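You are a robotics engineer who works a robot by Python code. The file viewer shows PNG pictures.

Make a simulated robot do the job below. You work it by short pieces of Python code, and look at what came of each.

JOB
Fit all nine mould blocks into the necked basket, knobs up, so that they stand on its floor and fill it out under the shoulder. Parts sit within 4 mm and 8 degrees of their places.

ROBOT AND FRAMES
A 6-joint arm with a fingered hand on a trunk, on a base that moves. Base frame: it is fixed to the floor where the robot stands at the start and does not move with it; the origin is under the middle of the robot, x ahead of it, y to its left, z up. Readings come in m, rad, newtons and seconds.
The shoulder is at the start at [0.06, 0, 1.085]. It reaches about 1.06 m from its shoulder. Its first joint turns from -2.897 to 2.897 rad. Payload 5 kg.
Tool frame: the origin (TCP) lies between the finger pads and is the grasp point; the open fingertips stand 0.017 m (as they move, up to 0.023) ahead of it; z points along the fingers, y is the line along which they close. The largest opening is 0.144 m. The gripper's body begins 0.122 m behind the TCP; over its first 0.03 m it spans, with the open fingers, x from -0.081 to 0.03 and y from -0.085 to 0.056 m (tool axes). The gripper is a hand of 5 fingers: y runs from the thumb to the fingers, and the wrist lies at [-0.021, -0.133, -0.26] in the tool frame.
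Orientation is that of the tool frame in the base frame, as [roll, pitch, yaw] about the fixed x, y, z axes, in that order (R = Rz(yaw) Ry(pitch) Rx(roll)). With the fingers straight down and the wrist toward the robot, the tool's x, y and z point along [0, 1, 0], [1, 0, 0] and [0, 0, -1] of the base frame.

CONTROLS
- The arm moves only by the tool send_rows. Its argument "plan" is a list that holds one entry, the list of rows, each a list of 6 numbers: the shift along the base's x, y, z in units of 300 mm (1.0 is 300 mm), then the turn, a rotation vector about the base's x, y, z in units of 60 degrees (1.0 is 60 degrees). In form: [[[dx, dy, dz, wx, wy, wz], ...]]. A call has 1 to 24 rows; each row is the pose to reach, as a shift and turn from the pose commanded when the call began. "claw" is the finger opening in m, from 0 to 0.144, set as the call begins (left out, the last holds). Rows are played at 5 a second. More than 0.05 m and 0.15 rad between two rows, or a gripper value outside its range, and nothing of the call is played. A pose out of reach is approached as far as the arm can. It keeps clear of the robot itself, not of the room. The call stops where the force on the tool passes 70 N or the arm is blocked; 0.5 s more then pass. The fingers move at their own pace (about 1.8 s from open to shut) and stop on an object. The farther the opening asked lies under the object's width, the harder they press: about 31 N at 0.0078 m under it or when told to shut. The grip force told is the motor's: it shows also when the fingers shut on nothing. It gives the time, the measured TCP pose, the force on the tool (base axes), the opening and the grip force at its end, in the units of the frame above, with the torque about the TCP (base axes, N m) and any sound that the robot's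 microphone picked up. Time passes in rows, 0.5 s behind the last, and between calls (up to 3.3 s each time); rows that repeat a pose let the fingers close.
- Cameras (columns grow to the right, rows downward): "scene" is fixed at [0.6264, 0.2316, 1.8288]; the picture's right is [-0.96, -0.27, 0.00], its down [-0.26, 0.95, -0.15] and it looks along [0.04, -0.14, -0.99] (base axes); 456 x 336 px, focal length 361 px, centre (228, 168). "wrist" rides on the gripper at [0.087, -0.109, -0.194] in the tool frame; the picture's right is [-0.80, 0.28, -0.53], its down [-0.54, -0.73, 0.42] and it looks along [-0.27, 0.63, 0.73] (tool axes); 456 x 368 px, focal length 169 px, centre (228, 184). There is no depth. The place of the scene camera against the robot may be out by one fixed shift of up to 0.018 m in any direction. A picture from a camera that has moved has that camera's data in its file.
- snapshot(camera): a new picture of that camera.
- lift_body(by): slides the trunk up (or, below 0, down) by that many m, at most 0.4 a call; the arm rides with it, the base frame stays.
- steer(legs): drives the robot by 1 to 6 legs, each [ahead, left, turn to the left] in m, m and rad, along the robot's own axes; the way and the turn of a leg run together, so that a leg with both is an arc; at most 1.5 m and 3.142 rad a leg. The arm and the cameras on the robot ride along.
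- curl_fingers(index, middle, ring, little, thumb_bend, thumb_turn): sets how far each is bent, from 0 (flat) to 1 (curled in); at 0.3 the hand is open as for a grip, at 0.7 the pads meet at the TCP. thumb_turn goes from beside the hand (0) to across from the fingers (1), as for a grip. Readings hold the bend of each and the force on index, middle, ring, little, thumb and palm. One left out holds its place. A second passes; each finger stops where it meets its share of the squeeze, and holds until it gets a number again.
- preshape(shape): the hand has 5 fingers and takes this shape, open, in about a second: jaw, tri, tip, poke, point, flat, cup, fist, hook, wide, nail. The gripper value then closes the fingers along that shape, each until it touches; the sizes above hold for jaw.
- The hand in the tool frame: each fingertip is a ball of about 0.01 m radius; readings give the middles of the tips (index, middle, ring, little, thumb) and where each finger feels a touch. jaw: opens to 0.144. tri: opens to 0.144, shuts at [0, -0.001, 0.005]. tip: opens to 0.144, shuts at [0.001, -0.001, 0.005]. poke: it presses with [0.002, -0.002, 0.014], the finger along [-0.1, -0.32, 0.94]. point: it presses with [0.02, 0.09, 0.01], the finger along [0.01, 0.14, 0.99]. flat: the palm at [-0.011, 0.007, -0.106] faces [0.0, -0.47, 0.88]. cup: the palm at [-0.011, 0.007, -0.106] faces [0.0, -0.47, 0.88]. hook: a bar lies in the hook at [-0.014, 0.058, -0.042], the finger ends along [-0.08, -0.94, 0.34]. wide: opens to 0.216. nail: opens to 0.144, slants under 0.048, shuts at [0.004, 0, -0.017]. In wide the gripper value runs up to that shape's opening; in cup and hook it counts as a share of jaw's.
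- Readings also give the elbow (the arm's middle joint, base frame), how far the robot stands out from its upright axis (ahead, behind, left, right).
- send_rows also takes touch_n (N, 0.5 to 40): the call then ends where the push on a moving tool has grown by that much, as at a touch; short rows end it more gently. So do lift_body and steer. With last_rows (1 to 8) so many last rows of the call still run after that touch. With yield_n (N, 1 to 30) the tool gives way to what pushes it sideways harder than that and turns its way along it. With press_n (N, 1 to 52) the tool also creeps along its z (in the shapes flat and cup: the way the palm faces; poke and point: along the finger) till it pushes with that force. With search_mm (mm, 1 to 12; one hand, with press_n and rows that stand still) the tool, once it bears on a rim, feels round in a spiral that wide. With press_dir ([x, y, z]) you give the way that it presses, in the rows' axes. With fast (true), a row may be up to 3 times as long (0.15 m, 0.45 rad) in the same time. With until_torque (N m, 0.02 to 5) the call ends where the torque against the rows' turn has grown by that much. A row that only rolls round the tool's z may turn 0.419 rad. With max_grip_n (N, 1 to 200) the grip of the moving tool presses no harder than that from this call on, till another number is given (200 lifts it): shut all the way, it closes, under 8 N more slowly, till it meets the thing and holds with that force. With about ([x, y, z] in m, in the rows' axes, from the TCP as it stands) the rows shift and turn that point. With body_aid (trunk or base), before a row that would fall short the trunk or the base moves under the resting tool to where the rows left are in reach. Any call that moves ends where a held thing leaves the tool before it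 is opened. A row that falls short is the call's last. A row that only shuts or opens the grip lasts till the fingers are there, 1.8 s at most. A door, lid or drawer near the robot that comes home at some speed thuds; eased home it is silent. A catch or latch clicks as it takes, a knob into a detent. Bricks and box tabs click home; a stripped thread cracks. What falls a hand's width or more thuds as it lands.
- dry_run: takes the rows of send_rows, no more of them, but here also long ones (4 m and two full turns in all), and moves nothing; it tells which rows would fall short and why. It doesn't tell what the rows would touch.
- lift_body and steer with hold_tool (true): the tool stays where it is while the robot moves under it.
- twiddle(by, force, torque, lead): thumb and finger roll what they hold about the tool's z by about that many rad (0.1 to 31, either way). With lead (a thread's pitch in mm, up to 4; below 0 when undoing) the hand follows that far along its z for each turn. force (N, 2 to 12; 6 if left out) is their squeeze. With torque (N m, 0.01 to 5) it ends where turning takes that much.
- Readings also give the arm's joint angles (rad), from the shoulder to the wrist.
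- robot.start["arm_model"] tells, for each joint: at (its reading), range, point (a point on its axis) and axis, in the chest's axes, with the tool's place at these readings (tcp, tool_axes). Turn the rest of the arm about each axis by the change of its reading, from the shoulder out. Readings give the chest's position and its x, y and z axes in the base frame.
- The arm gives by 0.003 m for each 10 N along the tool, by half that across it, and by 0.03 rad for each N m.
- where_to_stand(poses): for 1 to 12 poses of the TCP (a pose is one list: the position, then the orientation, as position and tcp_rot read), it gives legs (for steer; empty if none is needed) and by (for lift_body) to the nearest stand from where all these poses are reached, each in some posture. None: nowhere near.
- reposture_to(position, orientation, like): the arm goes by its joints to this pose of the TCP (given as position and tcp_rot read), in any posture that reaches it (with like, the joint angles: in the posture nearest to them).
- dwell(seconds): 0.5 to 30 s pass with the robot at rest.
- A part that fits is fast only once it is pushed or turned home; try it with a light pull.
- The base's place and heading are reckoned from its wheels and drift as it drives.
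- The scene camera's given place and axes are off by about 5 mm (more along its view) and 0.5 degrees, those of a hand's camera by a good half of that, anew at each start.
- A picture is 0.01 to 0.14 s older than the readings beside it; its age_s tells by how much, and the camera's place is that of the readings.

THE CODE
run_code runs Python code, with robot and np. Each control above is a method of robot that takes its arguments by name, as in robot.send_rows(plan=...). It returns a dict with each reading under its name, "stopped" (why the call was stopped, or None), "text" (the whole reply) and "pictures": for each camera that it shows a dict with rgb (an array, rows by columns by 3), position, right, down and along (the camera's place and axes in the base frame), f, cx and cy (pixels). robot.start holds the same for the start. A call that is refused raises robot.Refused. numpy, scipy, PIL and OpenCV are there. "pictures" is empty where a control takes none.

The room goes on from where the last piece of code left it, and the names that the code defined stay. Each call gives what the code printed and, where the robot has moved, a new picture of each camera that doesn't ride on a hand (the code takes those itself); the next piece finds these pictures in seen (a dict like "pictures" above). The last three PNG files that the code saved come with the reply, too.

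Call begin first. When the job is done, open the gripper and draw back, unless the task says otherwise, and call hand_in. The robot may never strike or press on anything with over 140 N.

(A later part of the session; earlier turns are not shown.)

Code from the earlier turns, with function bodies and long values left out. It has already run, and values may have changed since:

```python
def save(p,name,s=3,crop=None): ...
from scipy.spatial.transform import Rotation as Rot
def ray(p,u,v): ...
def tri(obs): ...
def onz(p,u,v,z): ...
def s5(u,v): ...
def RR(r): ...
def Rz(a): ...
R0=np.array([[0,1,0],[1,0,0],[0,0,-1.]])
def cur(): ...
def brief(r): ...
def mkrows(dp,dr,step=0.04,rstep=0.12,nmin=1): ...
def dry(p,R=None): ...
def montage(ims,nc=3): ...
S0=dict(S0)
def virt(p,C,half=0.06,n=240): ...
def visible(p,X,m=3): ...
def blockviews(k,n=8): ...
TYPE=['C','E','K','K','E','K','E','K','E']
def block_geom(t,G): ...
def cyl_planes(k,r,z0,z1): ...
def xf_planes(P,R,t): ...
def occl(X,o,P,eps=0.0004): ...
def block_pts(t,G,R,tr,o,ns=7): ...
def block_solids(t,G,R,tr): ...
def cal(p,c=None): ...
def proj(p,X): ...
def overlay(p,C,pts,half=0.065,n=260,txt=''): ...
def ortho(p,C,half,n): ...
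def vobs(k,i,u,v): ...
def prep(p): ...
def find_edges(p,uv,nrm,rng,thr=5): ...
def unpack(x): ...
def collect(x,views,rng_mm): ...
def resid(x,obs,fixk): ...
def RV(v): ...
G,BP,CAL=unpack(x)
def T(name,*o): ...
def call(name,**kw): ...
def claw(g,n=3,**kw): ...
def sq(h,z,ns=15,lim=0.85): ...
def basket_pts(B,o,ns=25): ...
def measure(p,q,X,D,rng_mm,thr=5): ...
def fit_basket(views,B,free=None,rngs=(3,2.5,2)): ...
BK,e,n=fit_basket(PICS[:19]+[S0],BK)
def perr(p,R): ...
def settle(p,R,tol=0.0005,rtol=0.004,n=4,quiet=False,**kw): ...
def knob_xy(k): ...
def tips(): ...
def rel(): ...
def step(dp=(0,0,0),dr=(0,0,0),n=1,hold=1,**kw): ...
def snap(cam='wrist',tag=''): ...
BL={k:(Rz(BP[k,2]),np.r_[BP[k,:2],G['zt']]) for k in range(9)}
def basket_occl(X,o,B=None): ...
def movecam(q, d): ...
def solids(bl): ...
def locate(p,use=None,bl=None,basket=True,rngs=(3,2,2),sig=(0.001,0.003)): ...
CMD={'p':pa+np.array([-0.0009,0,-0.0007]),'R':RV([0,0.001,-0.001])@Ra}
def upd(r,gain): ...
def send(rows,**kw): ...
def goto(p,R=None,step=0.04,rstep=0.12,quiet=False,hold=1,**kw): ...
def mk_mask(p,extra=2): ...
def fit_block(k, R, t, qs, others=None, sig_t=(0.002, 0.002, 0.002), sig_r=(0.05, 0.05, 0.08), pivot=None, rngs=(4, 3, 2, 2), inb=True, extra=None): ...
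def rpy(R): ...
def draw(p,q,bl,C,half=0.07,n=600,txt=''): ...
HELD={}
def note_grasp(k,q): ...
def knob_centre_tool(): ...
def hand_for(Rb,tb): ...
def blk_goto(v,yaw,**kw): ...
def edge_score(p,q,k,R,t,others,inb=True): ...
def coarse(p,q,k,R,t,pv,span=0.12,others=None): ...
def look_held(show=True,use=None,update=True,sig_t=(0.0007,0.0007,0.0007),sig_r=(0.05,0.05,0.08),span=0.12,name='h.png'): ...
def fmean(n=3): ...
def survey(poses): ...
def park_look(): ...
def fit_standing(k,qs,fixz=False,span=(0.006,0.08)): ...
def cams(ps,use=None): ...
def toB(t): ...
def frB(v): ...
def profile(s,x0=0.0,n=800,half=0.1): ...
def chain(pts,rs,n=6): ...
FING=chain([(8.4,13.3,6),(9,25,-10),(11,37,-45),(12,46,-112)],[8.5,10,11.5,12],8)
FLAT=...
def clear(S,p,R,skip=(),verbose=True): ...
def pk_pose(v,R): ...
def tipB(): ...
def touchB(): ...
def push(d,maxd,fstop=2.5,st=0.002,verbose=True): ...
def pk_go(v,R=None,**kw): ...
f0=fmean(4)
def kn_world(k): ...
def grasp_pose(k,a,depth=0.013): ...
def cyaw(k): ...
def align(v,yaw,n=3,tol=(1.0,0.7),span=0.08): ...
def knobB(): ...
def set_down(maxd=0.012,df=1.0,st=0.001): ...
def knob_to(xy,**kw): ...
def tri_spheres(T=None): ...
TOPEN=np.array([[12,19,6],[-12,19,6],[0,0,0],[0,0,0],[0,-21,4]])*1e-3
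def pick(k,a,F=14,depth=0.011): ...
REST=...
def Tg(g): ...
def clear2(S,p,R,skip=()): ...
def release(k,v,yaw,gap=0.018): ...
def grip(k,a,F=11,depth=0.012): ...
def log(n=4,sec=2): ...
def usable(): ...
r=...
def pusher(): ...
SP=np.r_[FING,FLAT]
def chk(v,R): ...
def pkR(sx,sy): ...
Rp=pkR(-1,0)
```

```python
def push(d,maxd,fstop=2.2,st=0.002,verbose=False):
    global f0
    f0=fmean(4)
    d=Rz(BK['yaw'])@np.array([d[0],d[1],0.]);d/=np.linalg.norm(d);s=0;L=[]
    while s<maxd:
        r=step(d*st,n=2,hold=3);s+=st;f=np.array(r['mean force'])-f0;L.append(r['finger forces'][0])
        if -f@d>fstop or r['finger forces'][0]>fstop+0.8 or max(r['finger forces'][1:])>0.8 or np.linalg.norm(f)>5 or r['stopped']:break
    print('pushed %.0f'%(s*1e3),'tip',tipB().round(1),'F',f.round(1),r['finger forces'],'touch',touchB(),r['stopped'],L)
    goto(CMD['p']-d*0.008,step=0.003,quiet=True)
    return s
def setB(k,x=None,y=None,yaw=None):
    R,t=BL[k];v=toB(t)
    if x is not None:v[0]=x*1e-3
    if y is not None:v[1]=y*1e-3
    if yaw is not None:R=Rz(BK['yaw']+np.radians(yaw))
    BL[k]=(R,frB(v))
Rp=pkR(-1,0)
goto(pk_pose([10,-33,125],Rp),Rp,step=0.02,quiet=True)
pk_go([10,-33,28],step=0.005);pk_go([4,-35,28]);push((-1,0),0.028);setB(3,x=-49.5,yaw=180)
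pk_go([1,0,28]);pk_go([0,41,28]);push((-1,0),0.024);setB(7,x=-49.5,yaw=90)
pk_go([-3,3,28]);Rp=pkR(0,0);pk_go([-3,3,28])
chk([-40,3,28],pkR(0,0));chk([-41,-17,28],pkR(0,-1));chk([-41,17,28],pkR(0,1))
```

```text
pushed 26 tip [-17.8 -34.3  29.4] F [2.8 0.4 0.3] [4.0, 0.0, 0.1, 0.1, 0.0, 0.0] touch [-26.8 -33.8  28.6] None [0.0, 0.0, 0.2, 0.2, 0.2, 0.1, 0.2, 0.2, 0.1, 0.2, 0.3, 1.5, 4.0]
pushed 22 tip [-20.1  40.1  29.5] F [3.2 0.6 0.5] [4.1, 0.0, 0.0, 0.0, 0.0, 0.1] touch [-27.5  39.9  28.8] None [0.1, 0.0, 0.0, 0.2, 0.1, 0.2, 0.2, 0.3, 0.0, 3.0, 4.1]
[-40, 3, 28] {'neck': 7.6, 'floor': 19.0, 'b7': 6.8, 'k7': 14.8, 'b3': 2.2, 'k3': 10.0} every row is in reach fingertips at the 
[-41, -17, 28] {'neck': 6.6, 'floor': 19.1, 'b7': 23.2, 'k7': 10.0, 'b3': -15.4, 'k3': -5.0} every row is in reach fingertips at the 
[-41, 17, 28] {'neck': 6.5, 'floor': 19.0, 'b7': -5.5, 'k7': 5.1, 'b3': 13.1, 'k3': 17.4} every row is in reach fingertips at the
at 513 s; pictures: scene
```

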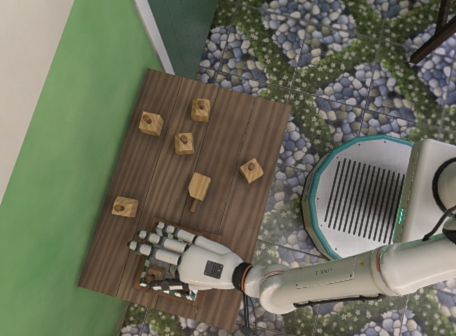

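```python
r=pk_go([-3,5,28]);r=pk_go([-43,5,28],step=0.003)
if not r['stopped']:
    Rp=pkR(0,-1);goto(pk_pose([-43,-2,28],Rp),Rp,step=0.002,rstep=0.02,touch_n=4,quiet=True)
    push((0,-1),0.022);setB(3,y=-49.5)
    pk_go([-43,0,28]);Rp=pkR(0,1);pk_go([-43,4,28],rstep=0.04);push((0,1),0.02);setB(7,y=49.5)
    Rp=pkR(-1,0);pk_go([-5,5,28],rstep=0.04)
    chk([-9,43,28],Rp);chk([-9,-43,28],Rp)
    pk_go([-8,43,28]);push((-1,0),0.016)
    pk_go([-8,-43,28]);push((-1,0),0.016)
    pk_go([0,0,28])
    goto(pk_pose([0,0,135],Rp),Rp,step=0.012,quiet=True)
```

```text
pushed 16 tip [-43.2 -17.5  27.1] F [ 0.7  3.1 -0.1] [2.7, 0.1, 0.0, 0.1, 0.0, 0.1] touch [-43.1 -25.5  28. ] None [0.2, 0.0, 0.3, 0.2, 0.0, 0.1, 0.4, 2.7]
pushed 16 tip [-42.9  17.7  28.8] F [-0.5 -3.2 -0.5] [3.8, 0.0, 0.0, 0.0, 0.0, 0.1] touch [-41.9  26.2  29.6] None [0.1, 0.1, 0.2, 0.1, 0.2, 0.0, 0.2, 3.8]
[-9, 43, 28] {'neck': 5.4, 'floor': 19.3, 'b2': 19.4, 'k2': 20.9, 'b7': 8.1, 'k7': 14.0} every row is in reach fingertips at the 
[-9, -43, 28] {'neck': 5.9, 'floor': 19.3, 'b3': 8.1, 'k3': 14.0} every row is in reach fingertips at the 
pushed 14 tip [-19.4  43.5  28.5] F [ 3.5 -0.2  0.2] [3.6, 0.0, 0.1, 0.0, 0.0, 0.0] touch [-27.5  43.1  27.6] None [0.0, 0.0, 0.0, 0.0, 0.2, 2.1, 3.6]
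pushed 14 tip [-19.8 -43.5  26.7] F [ 3.6 -0.6 -0.4] [4.5, 0.1, 0.1, 0.0, 0.0, 0.1] touch [-27.3 -43.6  26.4] None [0.1, 0.0, 0.0, 0.1, 0.2, 1.6, 4.5]
at 581 s; pictures: scene
```

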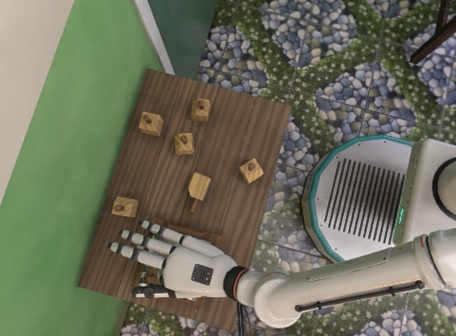

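```python
def to_tri():
    goto([0.70,0.33,1.03],R0,quiet=True)
    call('preshape',shape='tri');r=claw(0.04,10);print(r['shape'],r['bend'])
to_tri()
def inb(): return [j for j in BL if np.abs(toB(BL[j][1])[:2]).max()<0.1]
def full_survey(extra=()):
    ps=survey([([0.78,0.33,0.975],0),([0.84,0.30,0.975],0),([0.70,0.28,0.975],0.5),([0.68,0.36,0.975],-0.7),([0.76,0.33,0.975],-0.7)]+list(extra))
    ps.append(park_look())
    qs=cams(ps,use=[j for j in usable() if j not in inb()])
    for k in inb():fit_standing(k,qs,fixz=True,span=(0.002,0.03))
    save(montage([draw(p,q,BL,frB([0,0,0.055]),0.09,600) for p,q in qs],3),'m.png',1)
    return qs
_bp=basket_pts
def basket_pts(B,o,ns=25):
    X,D,v,L=_bp(B,o,ns);return X,D,v&(L!=3),L
qs=full_survey()
b,e,n=fit_basket([qs[-1][0]],BK,['x','y','yaw'],(2,2));print('S',np.round([b['x'],b['y'],np.degrees(b['yaw'])],4),round(e,2),n)
b,e,n=fit_basket([S0],BK,['x','y','yaw'],(2,2));print('S0',np.round([b['x'],b['y'],np.degrees(b['yaw'])],4),round(e,2),n)
```

```text
tri [0.59, 0.59, 0.95, 0.96, 0.6, 1.0]
2 K rel [48.5 49.2  0. ] yaw -0.4 fit 0.22 471 sd [0.07 0.07 0.01 4.11]
7 K rel [-50.1  49.5   0. ] yaw 89.8 fit 0.26 288 sd [0.07 0.08 0.01 5.14]
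3 K rel [-49.9 -49.   -0. ] yaw -179.5 fit 0.25 340 sd [0.07 0.08 0.01 3.82]
S [0.7324 0.3888 0.2481] 0.27 167
S0 [0.7328 0.3882 0.3789] 0.3 170
at 597 s; pictures: scene, m.png
```

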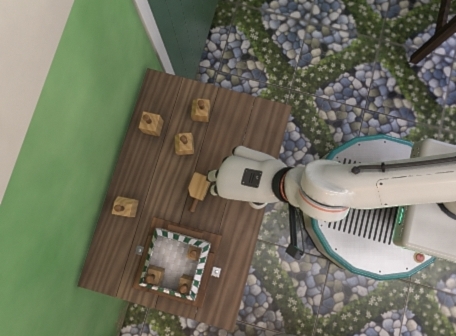

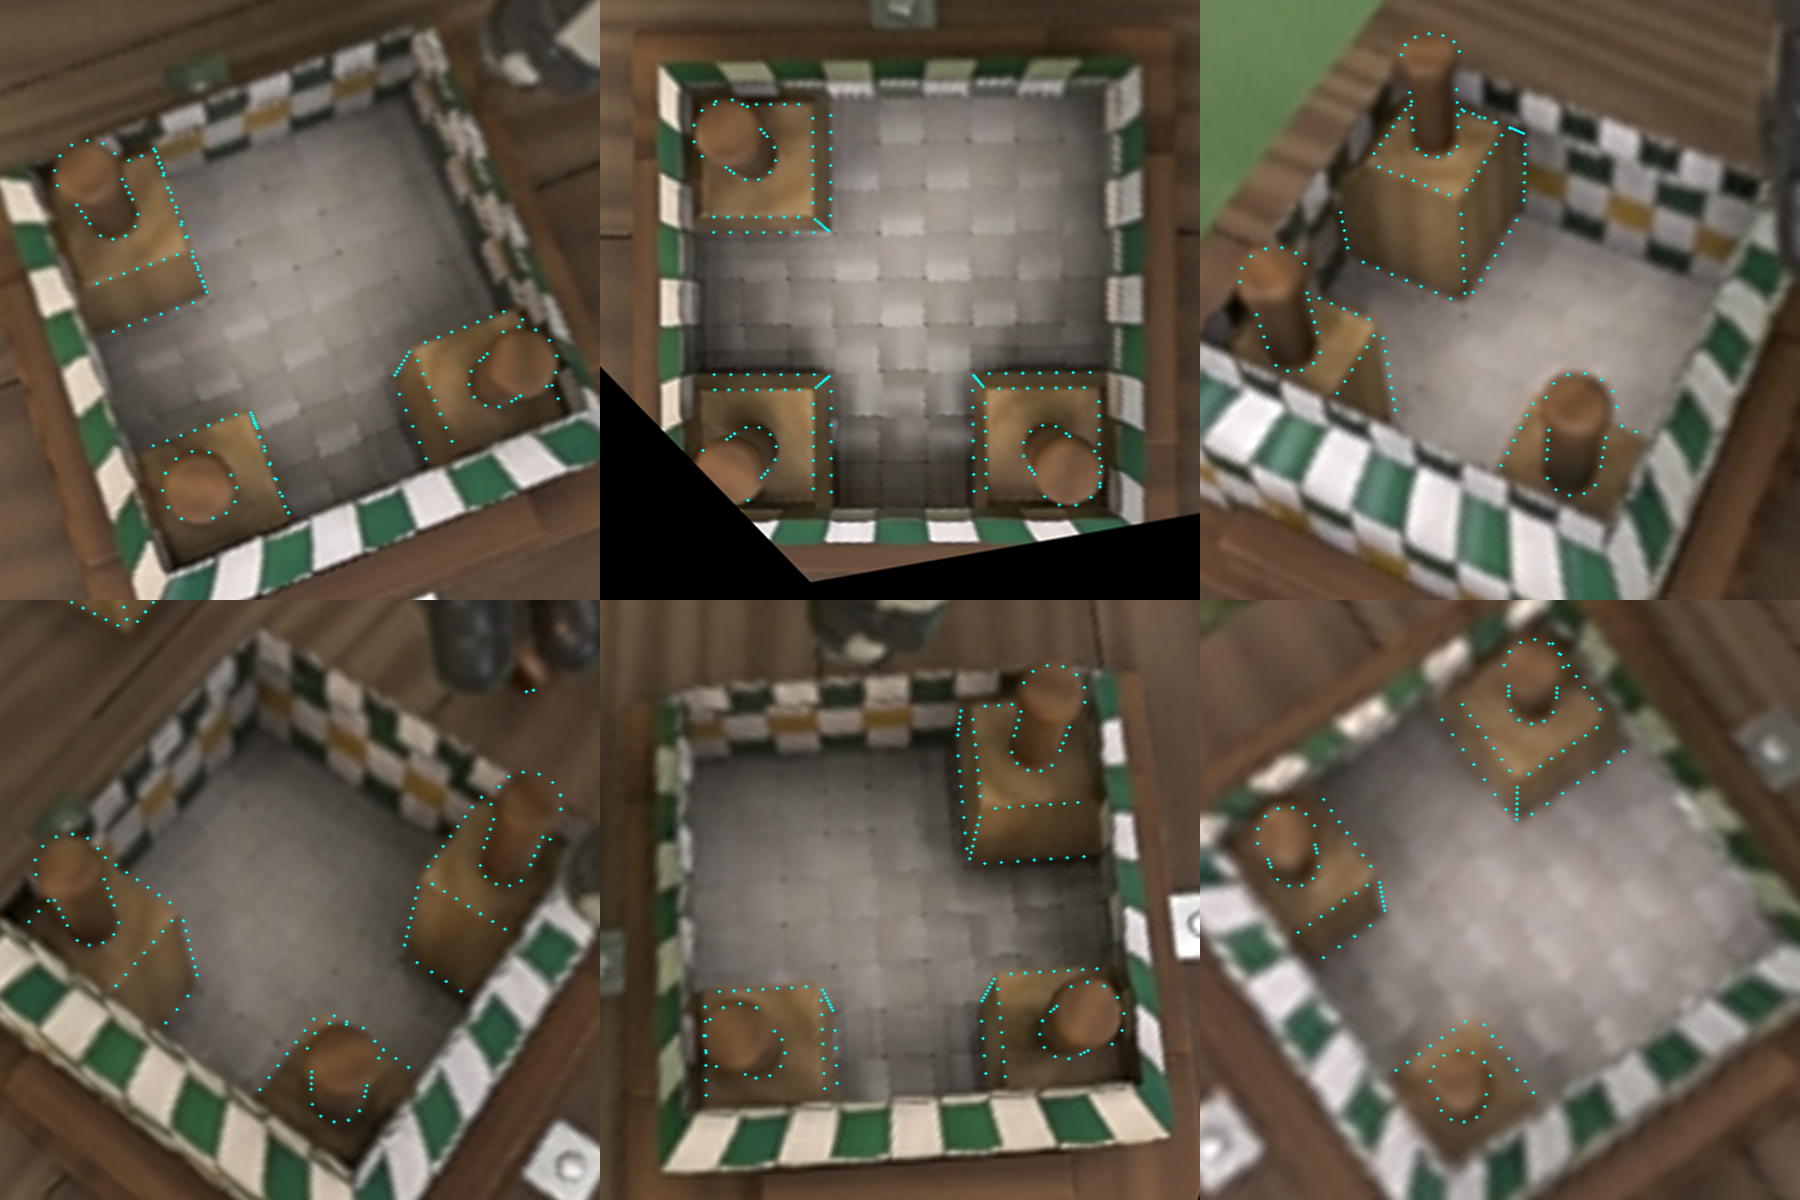

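```python
_locate=locate
def locate(p,use=None,bl=None,**kw):
    use=[j for j in (use if use is not None else BL) if j in BL and BL[j][0][2,2]>0.9]
    return _locate(p,use=use,bl=bl,**kw)
def freeze():
    r=call('curl_fingers',little=1.0);r=call('dwell',seconds=1);print('frozen',r['grasp_force'],r['finger forces'],r['fingertips'][0],r['fingertips'][1],r['fingertips'][4])
    f=np.array(r['finger forces'])[[0,1,4]];return f.min()>1.5 and f[2]>5
def lift_out():
    r=goto(CMD['p']+[0,0,0.008],step=0.002,quiet=True)
    f=np.array(r['finger forces'])[[0,1,4]];print('lifted',f,r['touch'])
    if f.min()<1:return False
    r=goto(np.r_[CMD['p'][:2],1.035],step=0.012,quiet=True);return not r['stopped']
def servo(v,yaw,n=5,tol=(0.8,0.8),w=(1,1),span=0.05):
    Rt=Rz(BK['yaw']+yaw);tt=frB(np.array(v)*1e-3)
    for i in range(n):
        Rn,tn,q=look_held(span=span,sig_t=(0.0012,0.0012,0.0007))
        e=toB(tn)*1e3-v;rv=Rot.from_matrix(Rt@Rn.T).as_rotvec();er=np.degrees(rv)
        if np.abs(e[:2]*w).max()<tol[0] and np.abs(er).max()<tol[1]:print('ok',e.round(1),er.round(1));return True
        if i==n-1:break
        g=0.85;dR=RV(rv*g);tnew=tn+g*(tt-tn)
        pn=CMD['p']+(tnew+dR@(q['tp']-tn)-q['tp'])
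        goto(pn,dR@CMD['R'],step=0.004,rstep=0.03,quiet=True,hold=2,touch_n=4)
    print('not converged',e.round(1),er.round(1));return False
if grip(6,np.radians(-2),F=13) and freeze() and lift_out():
    look_held()
    blk_goto([-24,0,118],np.pi,step=0.02,rstep=0.1)
    blk_goto([-24,0,108],np.pi,step=0.01,quiet=True)
    servo(np.array([-24,0.2,108]),np.pi,tol=(1.5,1),span=0.08)
    for v in([-24,0,0],[-32,0,0],[-40,0,0],[-46,0,0]):
        p_,R_=hand_for(Rz(BK['yaw']+np.pi),frB(np.array(v)*1e-3));print(v,clear(np.r_[tri_spheres(TOPEN),REST],p_,R_,verbose=False),dry(p_,R_)[:30])
```

```text
pre-grasp cam corr [ 0.2  0.1 -1.3  2.9  1.7 -0.4] 0.21 545
t=602.2 pos [0.6048 0.0926 0.8953] rot [ 3.141 -0.003  1.539] F [-0.6, -0.6, -0.5] T [-0.01, 0.0, -0.01] gap 0.0376 gf 0.1 ff [0.1, 0.1, 0.0, 0.1, 0.0, 0.0] stop None
t=607.5 pos [0.6046 0.0915 0.8961] rot [ 3.139 -0.003  1.537] F [0.1, -0.7, -0.2] T [0.0, -0.02, 0.0] gap 0.0044 gf 8.8 ff [4.7, 6.8, 0.0, 0.0, 8.2, 0.0] stop None
[[0.006, 0.0057, 0.005], [-0.0064, 0.0051, 0.0057], None, None, [0.0007, -0.0055, 0.0034]] [-0.      0.0017  0.0047]
frozen 8.6 [3.9, 5.9, 0.0, 0.0, 8.0, 0.0] [0.0119, 0.0095, 0.0058] [-0.0133, 0.0098, 0.0055] [-0.0009, -0.0148, 0.0043]
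lifted [3.9 5.7 7.6] [[0.0059, 0.0047, 0.0049], [-0.0073, 0.0054, 0.0061], None, None, [-0.0005, -0.0074, 0.0041]]
cam corr [ 1.4 -0.2 -1.7  2.2  1.6 -0.7] 0.2 552 | block rpy [  0.49  -3.44 135.02] fit 0.06 86 score 26.3 sd [0.3 0.2 0.5 4.8 5.  8.8]
   in hand: rpy [  0.74  -3.28 137.24] t [ 5.8 -8.3 90.3] gh 85.6 | bottom rel basket mm [-136.4 -289.7  123.2]
t=618.2 pos [0.7143 0.3893 1.0282] rot [3.09  0.027 2.321] F [-0.3, 0.8, -0.5] T [0.01, -0.02, -0.02] gap 0.0119 gf 8.7 ff [4.0, 5.8, 0.0, 0.0, 7.1, 0.0] stop None
cam corr [ 0.7 -1.5  0.2  0.4 -0.4  0.7] 0.18 289 | block rpy [ -0.28  -0.04 179.89] fit 0.09 87 score 17.2 sd [0.5 0.2 0.8 6.5 6.5 9.7]
   in hand: rpy [  0.58  -3.24 137.12] t [ 6.4 -6.8 92.6] gh 85.5 | bottom rel basket mm [-22.2  -0.6 107.3]
cam corr [ 0.7 -1.5  0.   1.6  0.1 -0. ] 0.19 287 | block rpy [  -0.04   -0.34 -179.66] fit 0.06 87 score 17.7 sd [0.4 0.2 0.5 5.8 5.6 9.1]
   in hand: rpy [  0.25  -3.69 137.56] t [ 6.6 -6.1 92.4] gh 88.6 | bottom rel basket mm [-23.5  -0.1 106.9]
ok [ 0.5 -0.3 -1.1] [-0.  -0.3 -0.3]
[-24, 0, 0] {'neck': 13.0, 'b7': 19.3, 'k7': 18.9, 'b3': 14.9, 'k3': 0.4} every row is in reach
fingerti
[-32, 0, 0] {'neck': 6.0, 'b7': 17.1, 'k7': 12.7, 'b3': 14.9, 'k3': 1.8} every row is in reach
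fingerti
[-40, 0, 0] {'neck': 0.2, 'b7': 16.9, 'k7': 6.5, 'b3': 14.9, 'k3': 5.5} every row is in reach
fingerti
[-46, 0, 0] {'neck': -1.9, 'b7': 16.9, 'k7': 2.3, 'b3': 14.9, 'k3': 9.2} every row is in reach
fingerti
at 620 s; pictures: scene, h.png
```

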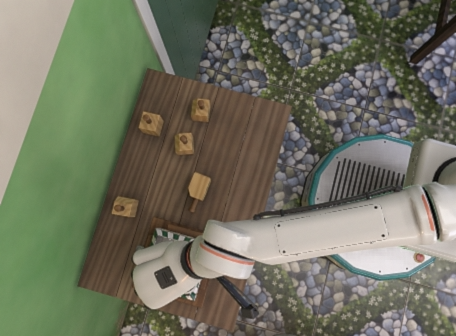

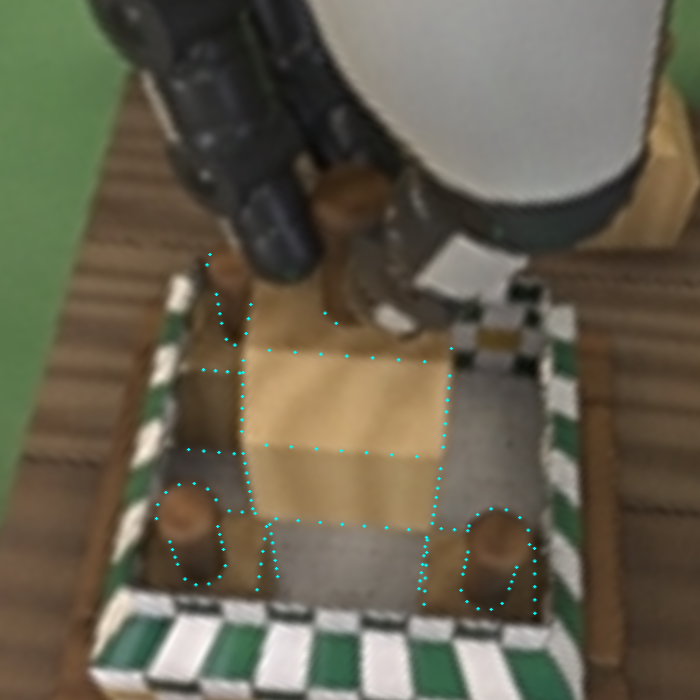

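```python
for v in([-8,0,0],[-12,0,0],[-16,0,0]):
    p_,R_=hand_for(Rz(BK['yaw']+np.pi),frB(np.array(v)*1e-3));print(v,clear(np.r_[tri_spheres(TOPEN),REST],p_,R_,verbose=False))
def relB(d,**kw):
    kw.setdefault('step',0.004);kw.setdefault('touch_n',3.5)
    r=goto(CMD['p']+Rz(BK['yaw'])@np.array(d)*1e-3,quiet=True,**kw)
    print('moved',d,'knob',knobB().round(1),r['ft_force'],r['finger forces'],(r['stopped'] or '')[:50]);return r
relB([11,0,-15]);relB([0,0,-21])
servo(np.array([-12,0.2,71]),np.pi,tol=(0.8,0.8),w=(0.3,1))
```

```text
[-8, 0, 0] {'k2': 17.4, 'b3': 15.4, 'k3': 4.4}
[-12, 0, 0] {'neck': 23.8, 'k2': 19.8, 'b3': 14.9, 'k3': 2.5}
[-16, 0, 0] {'neck': 20.2, 'k2': 21.9, 'b7': 23.4, 'b3': 14.9, 'k3': 1.1}
moved [11, 0, -15] knob [ -8.1   0.3 179.7] [-0.2, -0.3, 0.0] [4.1, 5.8, 0.0, 0.0, 7.1, 0.0] 
moved [0, 0, -21] knob [ -8.5   0.6 158.4] [-0.6, -0.3, -1.2] [4.0, 5.8, 0.1, 0.0, 7.1, 0.0] 
cam corr [-0.3 -0.7 -0.8  1.6  2.7  1.8] 0.2 274 | block rpy [   0.44   -0.35 -179.96] fit 0.09 82 score 17.1 sd [ 0.4  0.3  0.5  6.3  7.  10.4]
   in hand: rpy [  0.71  -3.43 137.23] t [ 4.9 -5.2 92.2] gh 87.7 | bottom rel basket mm [-12.3  -0.5  70.6]
ok [-0.3 -0.7 -0.4] [ 0.4 -0.3 -0. ]
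at 623 s; pictures: scene, h.png
```

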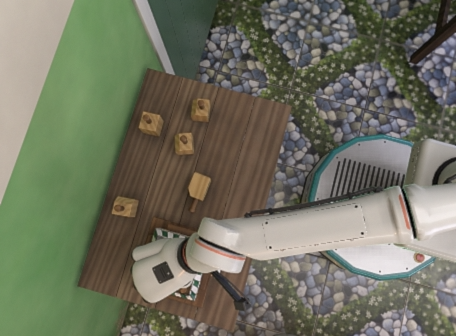

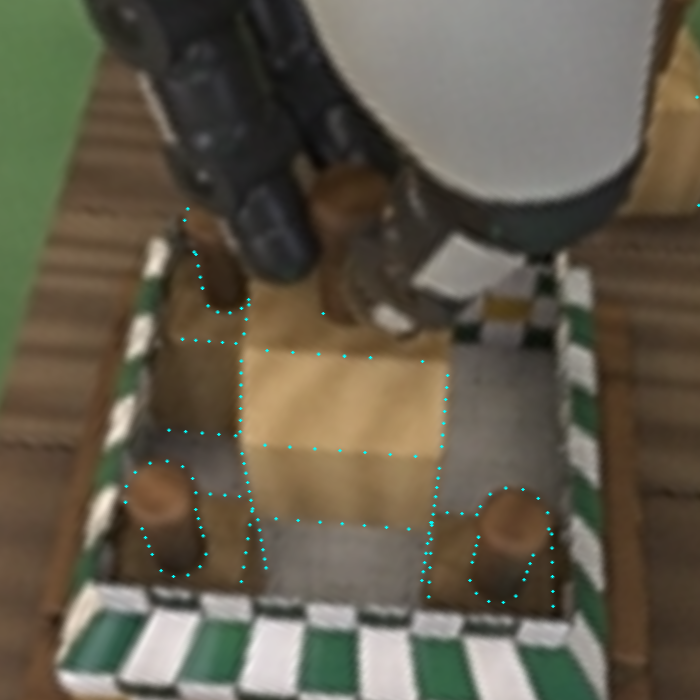

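```python
r=relB([0,0.4,-20],step=0.002,touch_n=3)
if not r['stopped']:
    r=relB([0,0,-44],step=0.003,touch_n=3.5)
look_held(span=0.04,update=False)
```

```text
moved [0, 0.4, -20] knob [ -7.5   0.8 138.8] [-0.3, -0.4, -0.7] [4.1, 5.7, 0.0, 0.0, 7.1, 0.1] 
moved [0, 0, -44] knob [-8.6  1.  94.5] [0.5, -0.2, -1.3] [4.0, 5.8, 0.0, 0.1, 7.0, 0.1] 
cam corr [ 0.1 -0.6  0.1  1.2  0.5 -0.3] 0.24 233 | block rpy [   1.42   -1.1  -178.86] fit 0.17 61 score 20.2 sd [ 0.5  0.4  0.8 16.2 19.1 17.4]
   in hand: rpy [  1.6   -4.32 138.44] t [  6.2 -10.3  89.7] gh 87.6 | bottom rel basket mm [-15.4  -1.5   9.6]
at 629 s; pictures: scene, h.png
```

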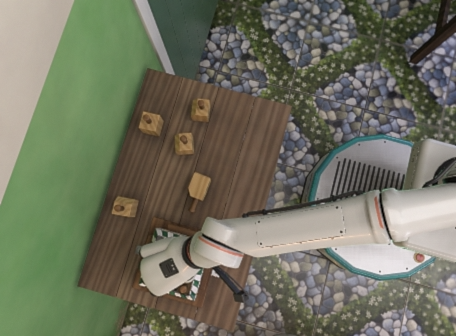

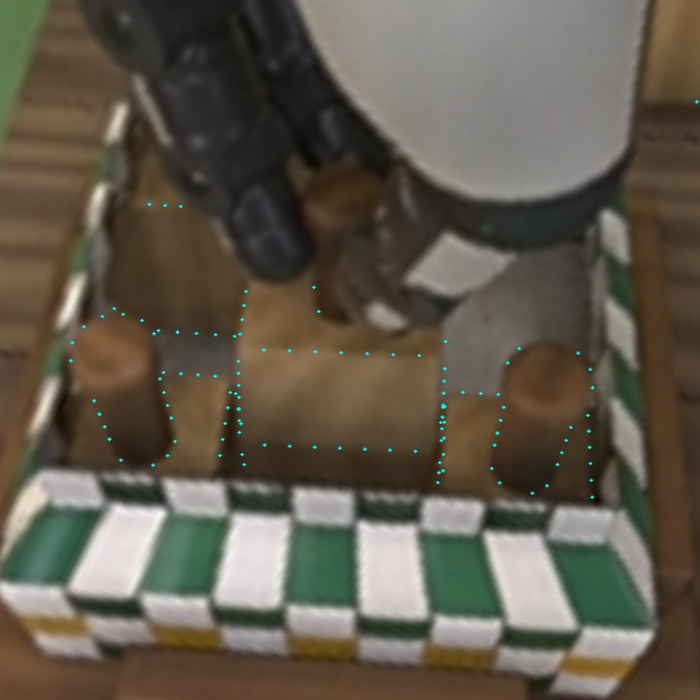

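```python
relB([0,0,-4],step=0.002)
r=relB([-22,0,0],step=0.002)
set_down()
clear(np.r_[tri_spheres(TOPEN),REST],*cur())
if release(6,(-35,0),np.pi,gap=0.016):
    s=park_look();fit_standing(6,[(s,cal(s))],fixz=True)
    save(draw(s,cal(s),BL,frB([0,0,0.06]),0.1,600),'m.png',1)
```

```text
moved [0, 0, -4] knob [-8.6  0.9 90.7] [-0.3, 0.2, -1.0] [4.1, 5.7, 0.0, 0.2, 7.0, 0.0] 
moved [-22, 0, 0] knob [-29.9   1.   90.8] [0.5, 0.2, -0.4] [4.0, 5.8, 0.0, 0.0, 7.0, 0.1] 
set down after 5 mm [-0.2 -0.2  1.8] knob [-29.6   1.9  85.7] [4.0, 5.6, 0.0, 0.1, 7.5, 0.0]
clear {'neck': 3.0, 'b7': 14.4, 'k7': 8.8, 'b3': 14.3, 'k3': 5.0}
released 0.016 [0.0, 0.1, 0.1, 0.0, 0.1, 0.0] [-0.2, -0.1, 0.6]
6 E rel [-36.3   0.3  -0. ] yaw -177.4 fit 0.20 86 sd [ 0.22  0.19  0.01 11.74]
at 648 s; pictures: scene, m.png
```

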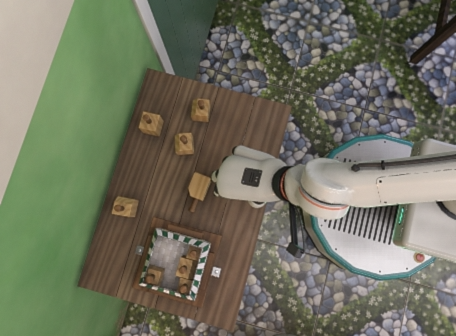

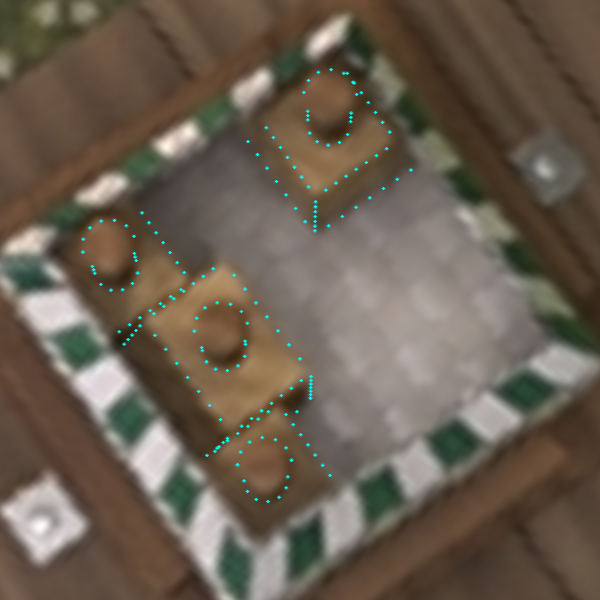

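```python
pusher()
Rp=pkR(-1,0)
chk([3,0,28],Rp)
old=BL[6];setB(6,x=-49.8,yaw=180);chk([-18,0,28],Rp)
goto(pk_pose([4,0,135],Rp),Rp,step=0.02,quiet=True)
r=pk_go([4,0,28],step=0.005)
if not r['stopped']:
    push((-1,0),0.028)
    pk_go([0,0,28])
goto(pk_pose([0,0,135],Rp),Rp,step=0.012,quiet=True)
to_tri()
qs=full_survey()
```

```text
[0.68, 0.0, 0.0, 0.0, 0.32, 0.05] [0.0083, 0.0138, 0.0056]
[3, 0, 28] {'floor': 19.0, 'b2': 20.1, 'k2': 10.1, 'k7': 21.8, 'b6': 6.5, 'k6': 12.4} every row is in reach fingertips at the 
[-18, 0, 28] {'floor': 19.0, 'k2': 14.7, 'b7': 18.1, 'k7': 18.0, 'b3': 17.2, 'b6': -0.9, 'k6': 5.0} every row is in reach fingertips at the 
pushed 26 tip [-19.1   0.5  28. ] F [ 4.6  0.1 -0.2] [4.7, 0.1, 0.0, 0.0, 0.0, 0.1] touch [-28.2   1.1  27.3] None [0.0, 0.0, 0.1, 0.2, 0.3, 0.1, 0.2, 0.3, 0.0, 0.3, 0.5, 1.6, 4.7]
tri [0.59, 0.59, 0.95, 0.96, 0.59, 1.0]
2 K rel [48.5 49.4 -0. ] yaw -0.4 fit 0.20 468 sd [0.07 0.07 0.01 4.37]
7 K rel [-50.   49.2   0. ] yaw 88.5 fit 0.32 280 sd [0.08 0.1  0.01 5.61]
3 K rel [-49.8 -48.9  -0. ] yaw -179.2 fit 0.24 285 sd [0.07 0.07 0.01 4.57]
6 E rel [-50.    1.2  -0. ] yaw 179.6 fit 0.31 353 sd [0.06 0.07 0.01 4.58]
at 704 s; pictures: scene, m.png
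```

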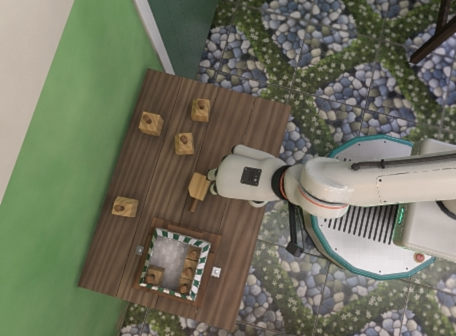

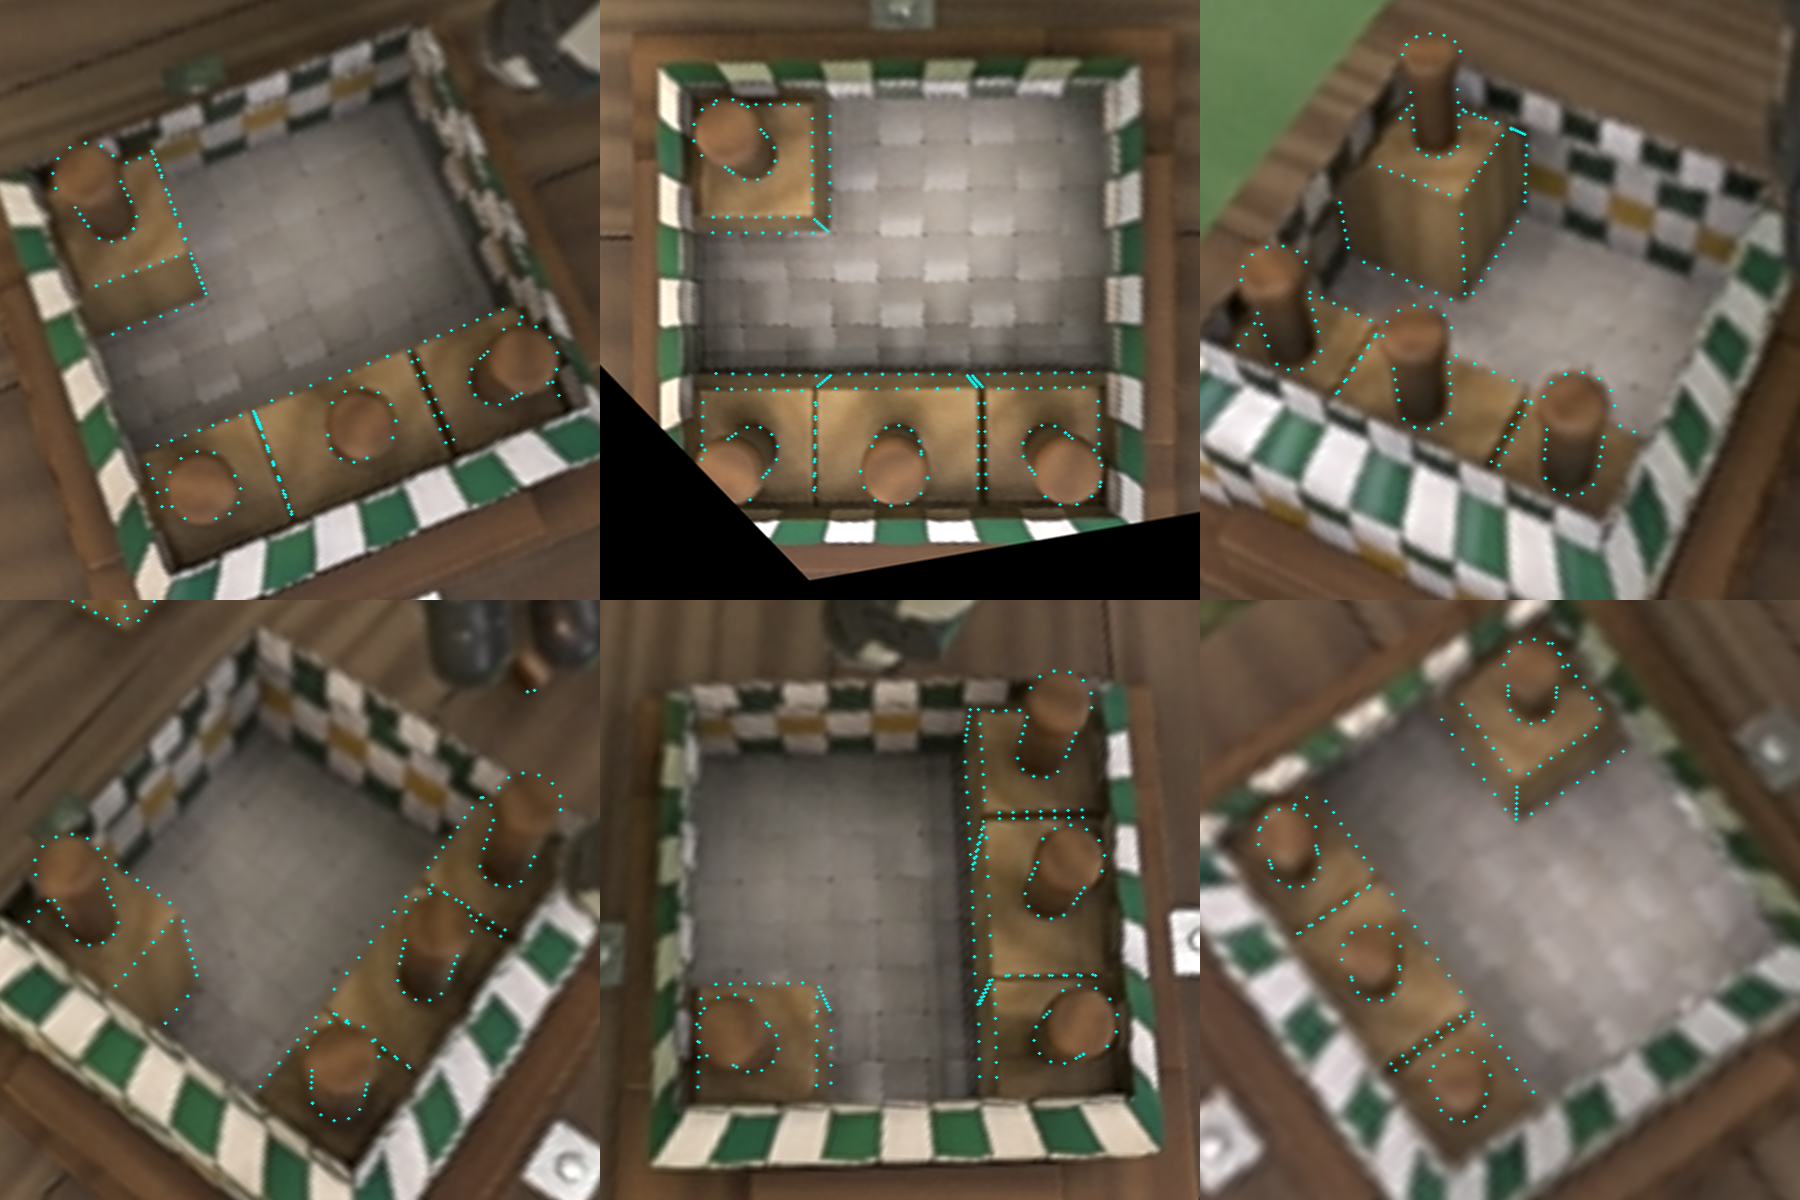

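```python
setB(7,x=-50.05,y=49.4,yaw=90);setB(3,yaw=180);setB(6,yaw=180);setB(2,yaw=0)
def plan_clear(k,yaw,vs,yaws,depth=0.012):
    for a in yaws:
        Rh=Rz(np.radians(a))@R0;row=[]
        for v in vs:
            kn=frB(np.r_[v,0]*1e-3)+Rz(BK['yaw']+yaw)@np.r_[block_geom(TYPE[k],G)[2],G['H']+G['hk']-depth]
            o=clear(np.r_[tri_spheres(TOPEN),REST],kn-Rh@[0,0.002,0.005],Rh,verbose=False);m=min(o,key=o.get);row.append((m,o[m]))
        print(a,row)
plan_clear(4,np.pi/2,[(-0.75,18),(-0.75,26),(-0.75,34)],[-10,0,10,20,30,40,50,60,75,90])
for a in(-20,-30,-40,-50):
    pg,Rg=grasp_pose(4,np.radians(a));print(a,dry(pg,Rg)[:40],clear2(np.r_[tri_spheres(Tg(38)),REST],pg,Rg))
```

```text
-10 [('k6', -0.5), ('k7', 0.5), ('k7', -5.1)]
0 [('k6', -4.8), ('k2', -0.7), ('k2', -4.1)]
10 [('k6', -7.2), ('k6', -2.8), ('k2', -2.1)]
20 [('k6', -7.0), ('k6', -5.0), ('k6', -0.0)]
30 [('k6', -4.3), ('k6', -4.7), ('k2', -2.2)]
40 [('k6', 0.1), ('k6', -2.0), ('k2', -4.1)]
50 [('k2', 3.8), ('k2', -1.2), ('k2', -3.4)]
60 [('k2', 3.0), ('k2', -0.2), ('k2', -0.4)]
75 [('k2', 5.8), ('k2', 4.9), ('neck', 6.3)]
90 [('k2', 12.0), ('k2', 12.0), ('neck', 8.3)]
-20 every row is in reach
fingertips at the  {'b4': 14.6, 'k4': 10.1, 'table': 78.5, 'basket': 203.2}
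-30 every row is in reach
fingertips at the  {'b4': 13.7, 'k4': 10.1, 'table': 78.5, 'basket': 197.6}
-40 every row is in reach
fingertips at the  {'b4': 13.8, 'k4': 10.1, 'table': 78.5, 'basket': 194.3}
-50 every row is in reach
fingertips at the  {'b4': 14.5, 'k4': 10.1, 'table': 78.5, 'basket': 192.4}
at 704 s; pictures: scene
```

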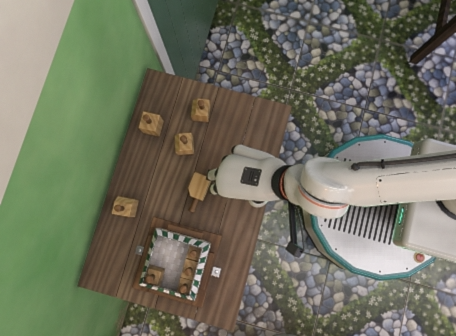

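```python
for a,y in((80,0.028),(88,0.028),(-75,-0.028),(-85,-0.028)):
    for z in(1.03,0.91):
        p_=np.r_[frB([0,y,0])[:2],z];print(a,z,dry(p_,Rz(np.radians(a))@R0).split('\n')[0][:330])
```

```text
80 1.03 every row is in reach
80 0.91 every row is in reach
88 1.03 every row is in reach
88 0.91 every row is in reach
-75 1.03 would fall short: row 8 (row 8: the arm is stretched; short by 0.026 m and 0.157 rad; no clear posture reaches the last pose from here; it does with the base 0.2 m ahead and 0.0 to the left; it does with the tool turned by [0.454, -0.262, 0.0] rad about the base axes; with body_aid the robot looks for a place from which the rows
-75 0.91 would fall short: row 8 (row 8: the arm is stretched; short by 0.014 m and 0.07 rad; no clear posture reaches the last pose from here; it does with the base 0.1 m ahead and 0.0 to the left; it does with the tool turned by [0.454, -0.262, 0.0] rad about the base axes; with body_aid the robot looks for a place from which the rows 
-85 1.03 would fall short: row 7, 8 (row 7: the arm is stretched; short by 0.009 m and 0.052 rad; no clear posture reaches the last pose from here; it does with the base 0.2 m ahead and 0.0 to the left; it does with the tool turned by [0.401, -0.332, 0.0] rad about the base axes; with body_aid the robot looks for a place from which the r
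-85 0.91 would fall short: row 8 (row 8: the arm is stretched; short by 0.026 m and 0.157 rad; no clear posture reaches the last pose from here; it does with the base 0.071 m ahead and 0.071 to the left; it does with the tool turned by [0.401, -0.332, 0.0] rad about the base axes; with body_aid the robot looks for a place from which the
at 704 s; pictures: scene
```

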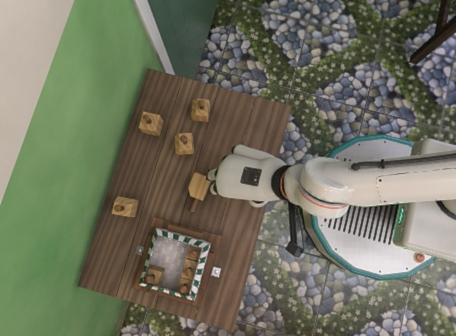

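```python
pg,Rg=grasp_pose(4,np.radians(10));print(clear2(np.r_[tri_spheres(Tg(38)),REST],pg,Rg))
if grip(4,np.radians(10),F=13) and freeze() and lift_out():
    look_held()
    p_,R_=hand_for(Rz(BK['yaw']+np.pi/2),frB([-0.00075,0.026,0.118]));t=dry(p_,R_);print(t[:200])
    if t.startswith('every'):
        blk_goto([-0.75,26,118],np.pi/2,step=0.02,rstep=0.1)
        blk_goto([-0.75,26,108],np.pi/2,step=0.01,quiet=True)
        servo(np.array([-0.75,26,108]),np.pi/2,tol=(1.2,0.8),w=(1,0.5),span=0.08)
        for v in([-0.75,26,0],[-0.75,34,0],[-0.75,42,0],[-0.75,47,0]):
            p_,R_=hand_for(Rz(BK['yaw']+np.pi/2),frB(np.array(v)*1e-3));print(v,clear(np.r_[tri_spheres(TOPEN),REST],p_,R_,verbose=False),dry(p_,R_)[:21])
```

```text
{'b4': 14.7, 'k4': 10.1, 'table': 78.5, 'basket': 214.6}
pre-grasp cam corr [ 0.1 -0.4  0.6 -0.5 -0.1  0.4] 0.15 280
t=709.8 pos [0.7967 0.0697 0.8972] rot [3.14  0.    1.747] F [-1.1, -0.2, -0.8] T [0.02, 0.01, 0.01] gap 0.0366 gf 0.1 ff [0.0, 0.0, 0.0, 0.1, 0.0, 0.0] stop None
t=715.0 pos [0.7966 0.0699 0.8975] rot [3.138 0.    1.747] F [0.5, 0.4, 0.7] T [-0.04, 0.02, -0.03] gap 0.0021 gf 9.1 ff [4.8, 7.1, 0.0, 0.0, 8.8, 0.0] stop None
[[0.006, 0.0063, 0.0043], [-0.0062, 0.0066, 0.0066], None, None, [-0.0004, -0.006, 0.0039]] [-0.0002  0.0017  0.0049]
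frozen 10.5 [4.4, 7.2, 0.0, 0.0, 9.3, 0.0] [0.0116, 0.0112, 0.0048] [-0.0117, 0.0097, 0.0057] [-0.0003, -0.0147, 0.0049]
lifted [4.5 6.8 9. ] [[0.0059, 0.0068, 0.0047], [-0.0053, 0.006, 0.0062], None, None, [-0.0011, -0.0061, 0.0042]]
cam corr [ 0.1  0.2 -0.5  2.3 -0.1  0.4] 0.18 292 | block rpy [ 3.19  3.   17.68] fit 0.07 82 score 22.9 sd [0.4 0.3 0.5 4.2 5.1 6. ]
   in hand: rpy [3.08 3.13 7.82] t [ 3.9  2.6 92.2] gh 87.2 | bottom rel basket mm [  67.  -314.8  121.9]
every row is in reach
fingertips at the last pose, as now bent (base frame): [[0.719, 0.419, 1.025], [0.742, 0.415, 1.026], [0.758, 0.391, 1.125], [0.774, 0.385, 1.131], [0.727, 0.393, 1.026]]
t=725.0 pos [0.7315 0.406  1.0303] rot [3.08  0.047 3.008] F [0.5, -0.3, -0.7] T [0.02, 0.03, -0.04] gap 0.0129 gf 10.3 ff [4.8, 6.8, 0.0, 0.0, 8.8, 0.1] stop None
cam corr [ 1.3 -0.1 -0.9 -2.5 -3.6 -5.4] 0.25 310 | block rpy [ 0.55 -0.31 89.44] fit 0.17 87 score 19.4 sd [0.3 0.4 0.4 6.3 4.5 5.4]
   in hand: rpy [3.92 2.78 7.93] t [ 6.5  2.2 92.1] gh 87.1 | bottom rel basket mm [ -1.2  27.4 108.2]
ok [-0.5  1.4  0.2] [-0.3 -0.5  0.6]
[-0.75, 26, 0] {'neck': 13.0, 'b2': 19.2, 'k2': 9.0, 'b7': 20.5, 'k7': 15.6, 'b6': 21.3, 'k6': 19.2} every row is in reach
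[-0.75, 34, 0] {'neck': 6.5, 'b2': 19.2, 'k2': 9.9, 'b7': 20.5, 'k7': 16.0, 'b6': 21.3, 'k6': 17.4} every row is in reach
[-0.75, 42, 0] {'neck': 1.4, 'b2': 19.2, 'k2': 11.3, 'b7': 20.5, 'k7': 17.8, 'b6': 21.3, 'k6': 16.9} every row is in reach
[-0.75, 47, 0] {'neck': 0.4, 'b2': 19.2, 'k2': 13.1, 'b7': 20.5, 'k7': 19.7, 'b6': 21.3, 'k6': 17.3} every row is in reach
at 726 s; pictures: scene, h.png
```

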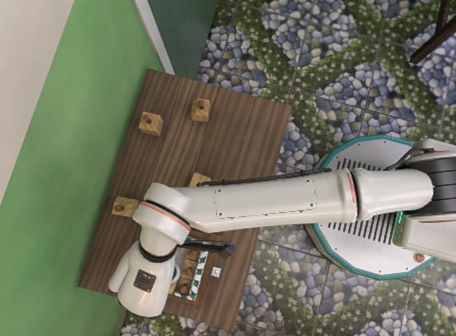

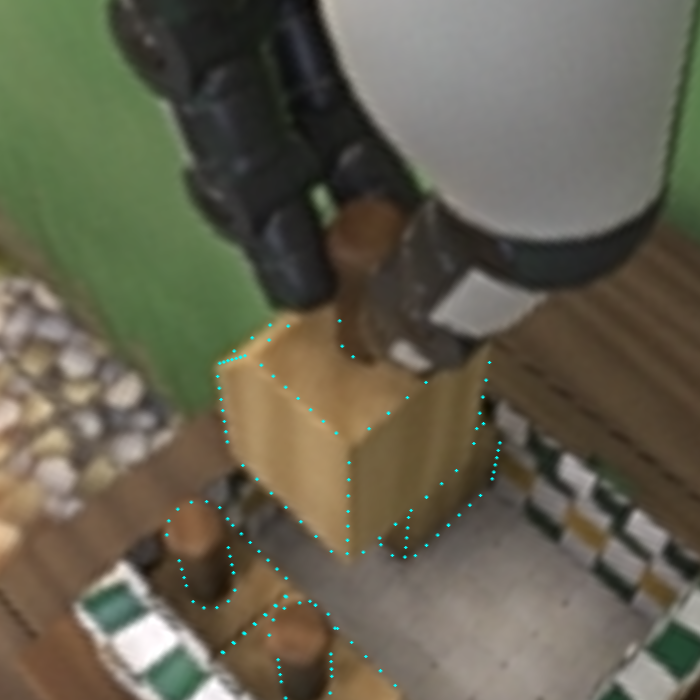

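```python
relB([0.3,-1,-37])
ok=servo(np.array([-0.75,26,71]),np.pi/2,tol=(0.8,0.7),w=(1,0.3))
```

```text
moved [0.3, -1, -37] knob [ -1.6  18.8 158.2] [0.7, 0.9, 0.0] [4.8, 6.8, 0.0, 0.0, 8.7, 0.0] 
cam corr [ 1.5  0.2 -2.1 -3.7 -5.2 -8.2] 0.26 297 | block rpy [ 0.36 -0.95 88.98] fit 0.15 82 score 17.5 sd [0.4 0.4 0.5 6.4 6.4 7.3]
   in hand: rpy [3.7  2.17 7.48] t [ 6.   4.5 91.9] gh 87.1 | bottom rel basket mm [ 0.  28.1 69.1]
cam corr [ 0.6 -0.2 -1.1 -2.1 -3.5 -5.5] 0.27 301 | block rpy [ 0.33  0.11 90.3 ] fit 0.12 80 score 16.8 sd [0.4 0.4 0.5 6.4 5.8 7. ]
   in hand: rpy [3.9  2.23 7.72] t [ 4.1  4.1 91.9] gh 86.5 | bottom rel basket mm [-0.7 25.6 71.6]
ok [ 0.  -0.4  0.6] [ 0.1 -0.3 -0.3]
at 729 s; pictures: scene, h.png
```

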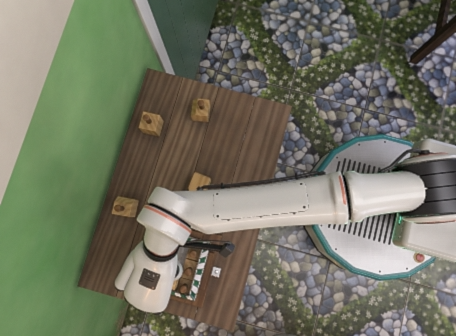

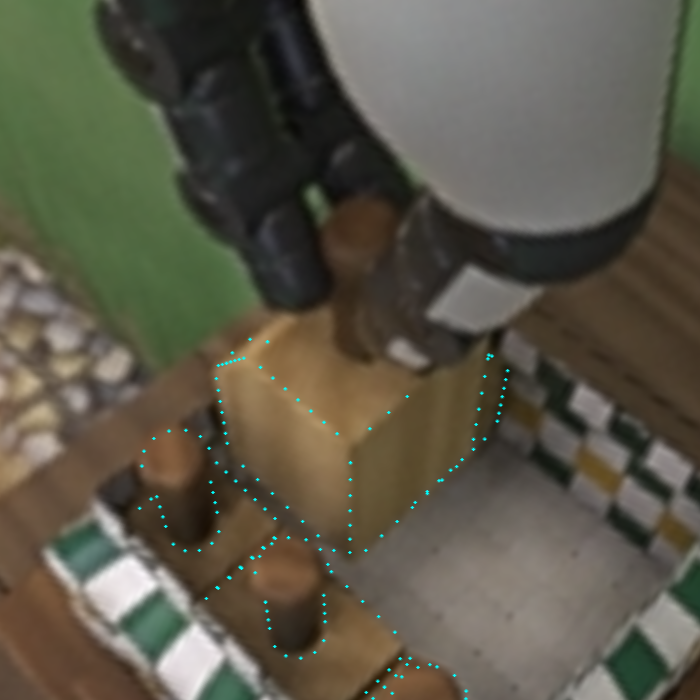

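```python
r=relB([0,0,-20],step=0.002,touch_n=3)
if not r['stopped']: r=relB([0,0,-47],step=0.003,touch_n=3.5)
if not r['stopped']: r=relB([0,13,0],step=0.002,touch_n=3.5)
if not r['stopped']:
    set_down();clear(np.r_[tri_spheres(TOPEN),REST],*cur())
look_held(span=0.04,update=False)
```

```text
moved [0, 0, -20] knob [ -2.   19.2 140.2] [0.1, 0.3, -1.4] [4.8, 6.9, 0.0, 0.0, 8.7, 0.1] 
moved [0, 0, -47] knob [-2.8 18.1 92.9] [0.0, 0.2, -1.4] [4.9, 6.5, 0.0, 0.0, 8.4, 0.0] 
moved [0, 13, 0] knob [-2.8 31.2 92.6] [0.4, -0.2, -0.2] [4.8, 6.4, 0.1, 0.0, 8.4, 0.1] 
set down after 6 mm [ 0.2 -0.4  1.2] knob [-2.1 31.6 87.1] [4.8, 6.4, 0.0, 0.0, 8.5, 0.0]
clear {'neck': 4.9, 'b2': 20.8, 'k2': 12.8, 'b7': 20.0, 'k7': 14.1, 'b6': 21.1, 'k6': 15.6}
cam corr [ 1.9  0.5 -0.3 -2.6 -1.7 -1.6] 0.24 261 | block rpy [ 1.03  1.36 92.45] fit 0.07 35 score 16.0 sd [ 0.4  0.4  0.6  8.8 14.2 18.4]
   in hand: rpy [4.57 3.33 9.73] t [ 7.4  1.1 92.1] gh 86.6 | bottom rel basket mm [-2.8 35.6  0.6]
at 746 s; pictures: scene, h.png
```

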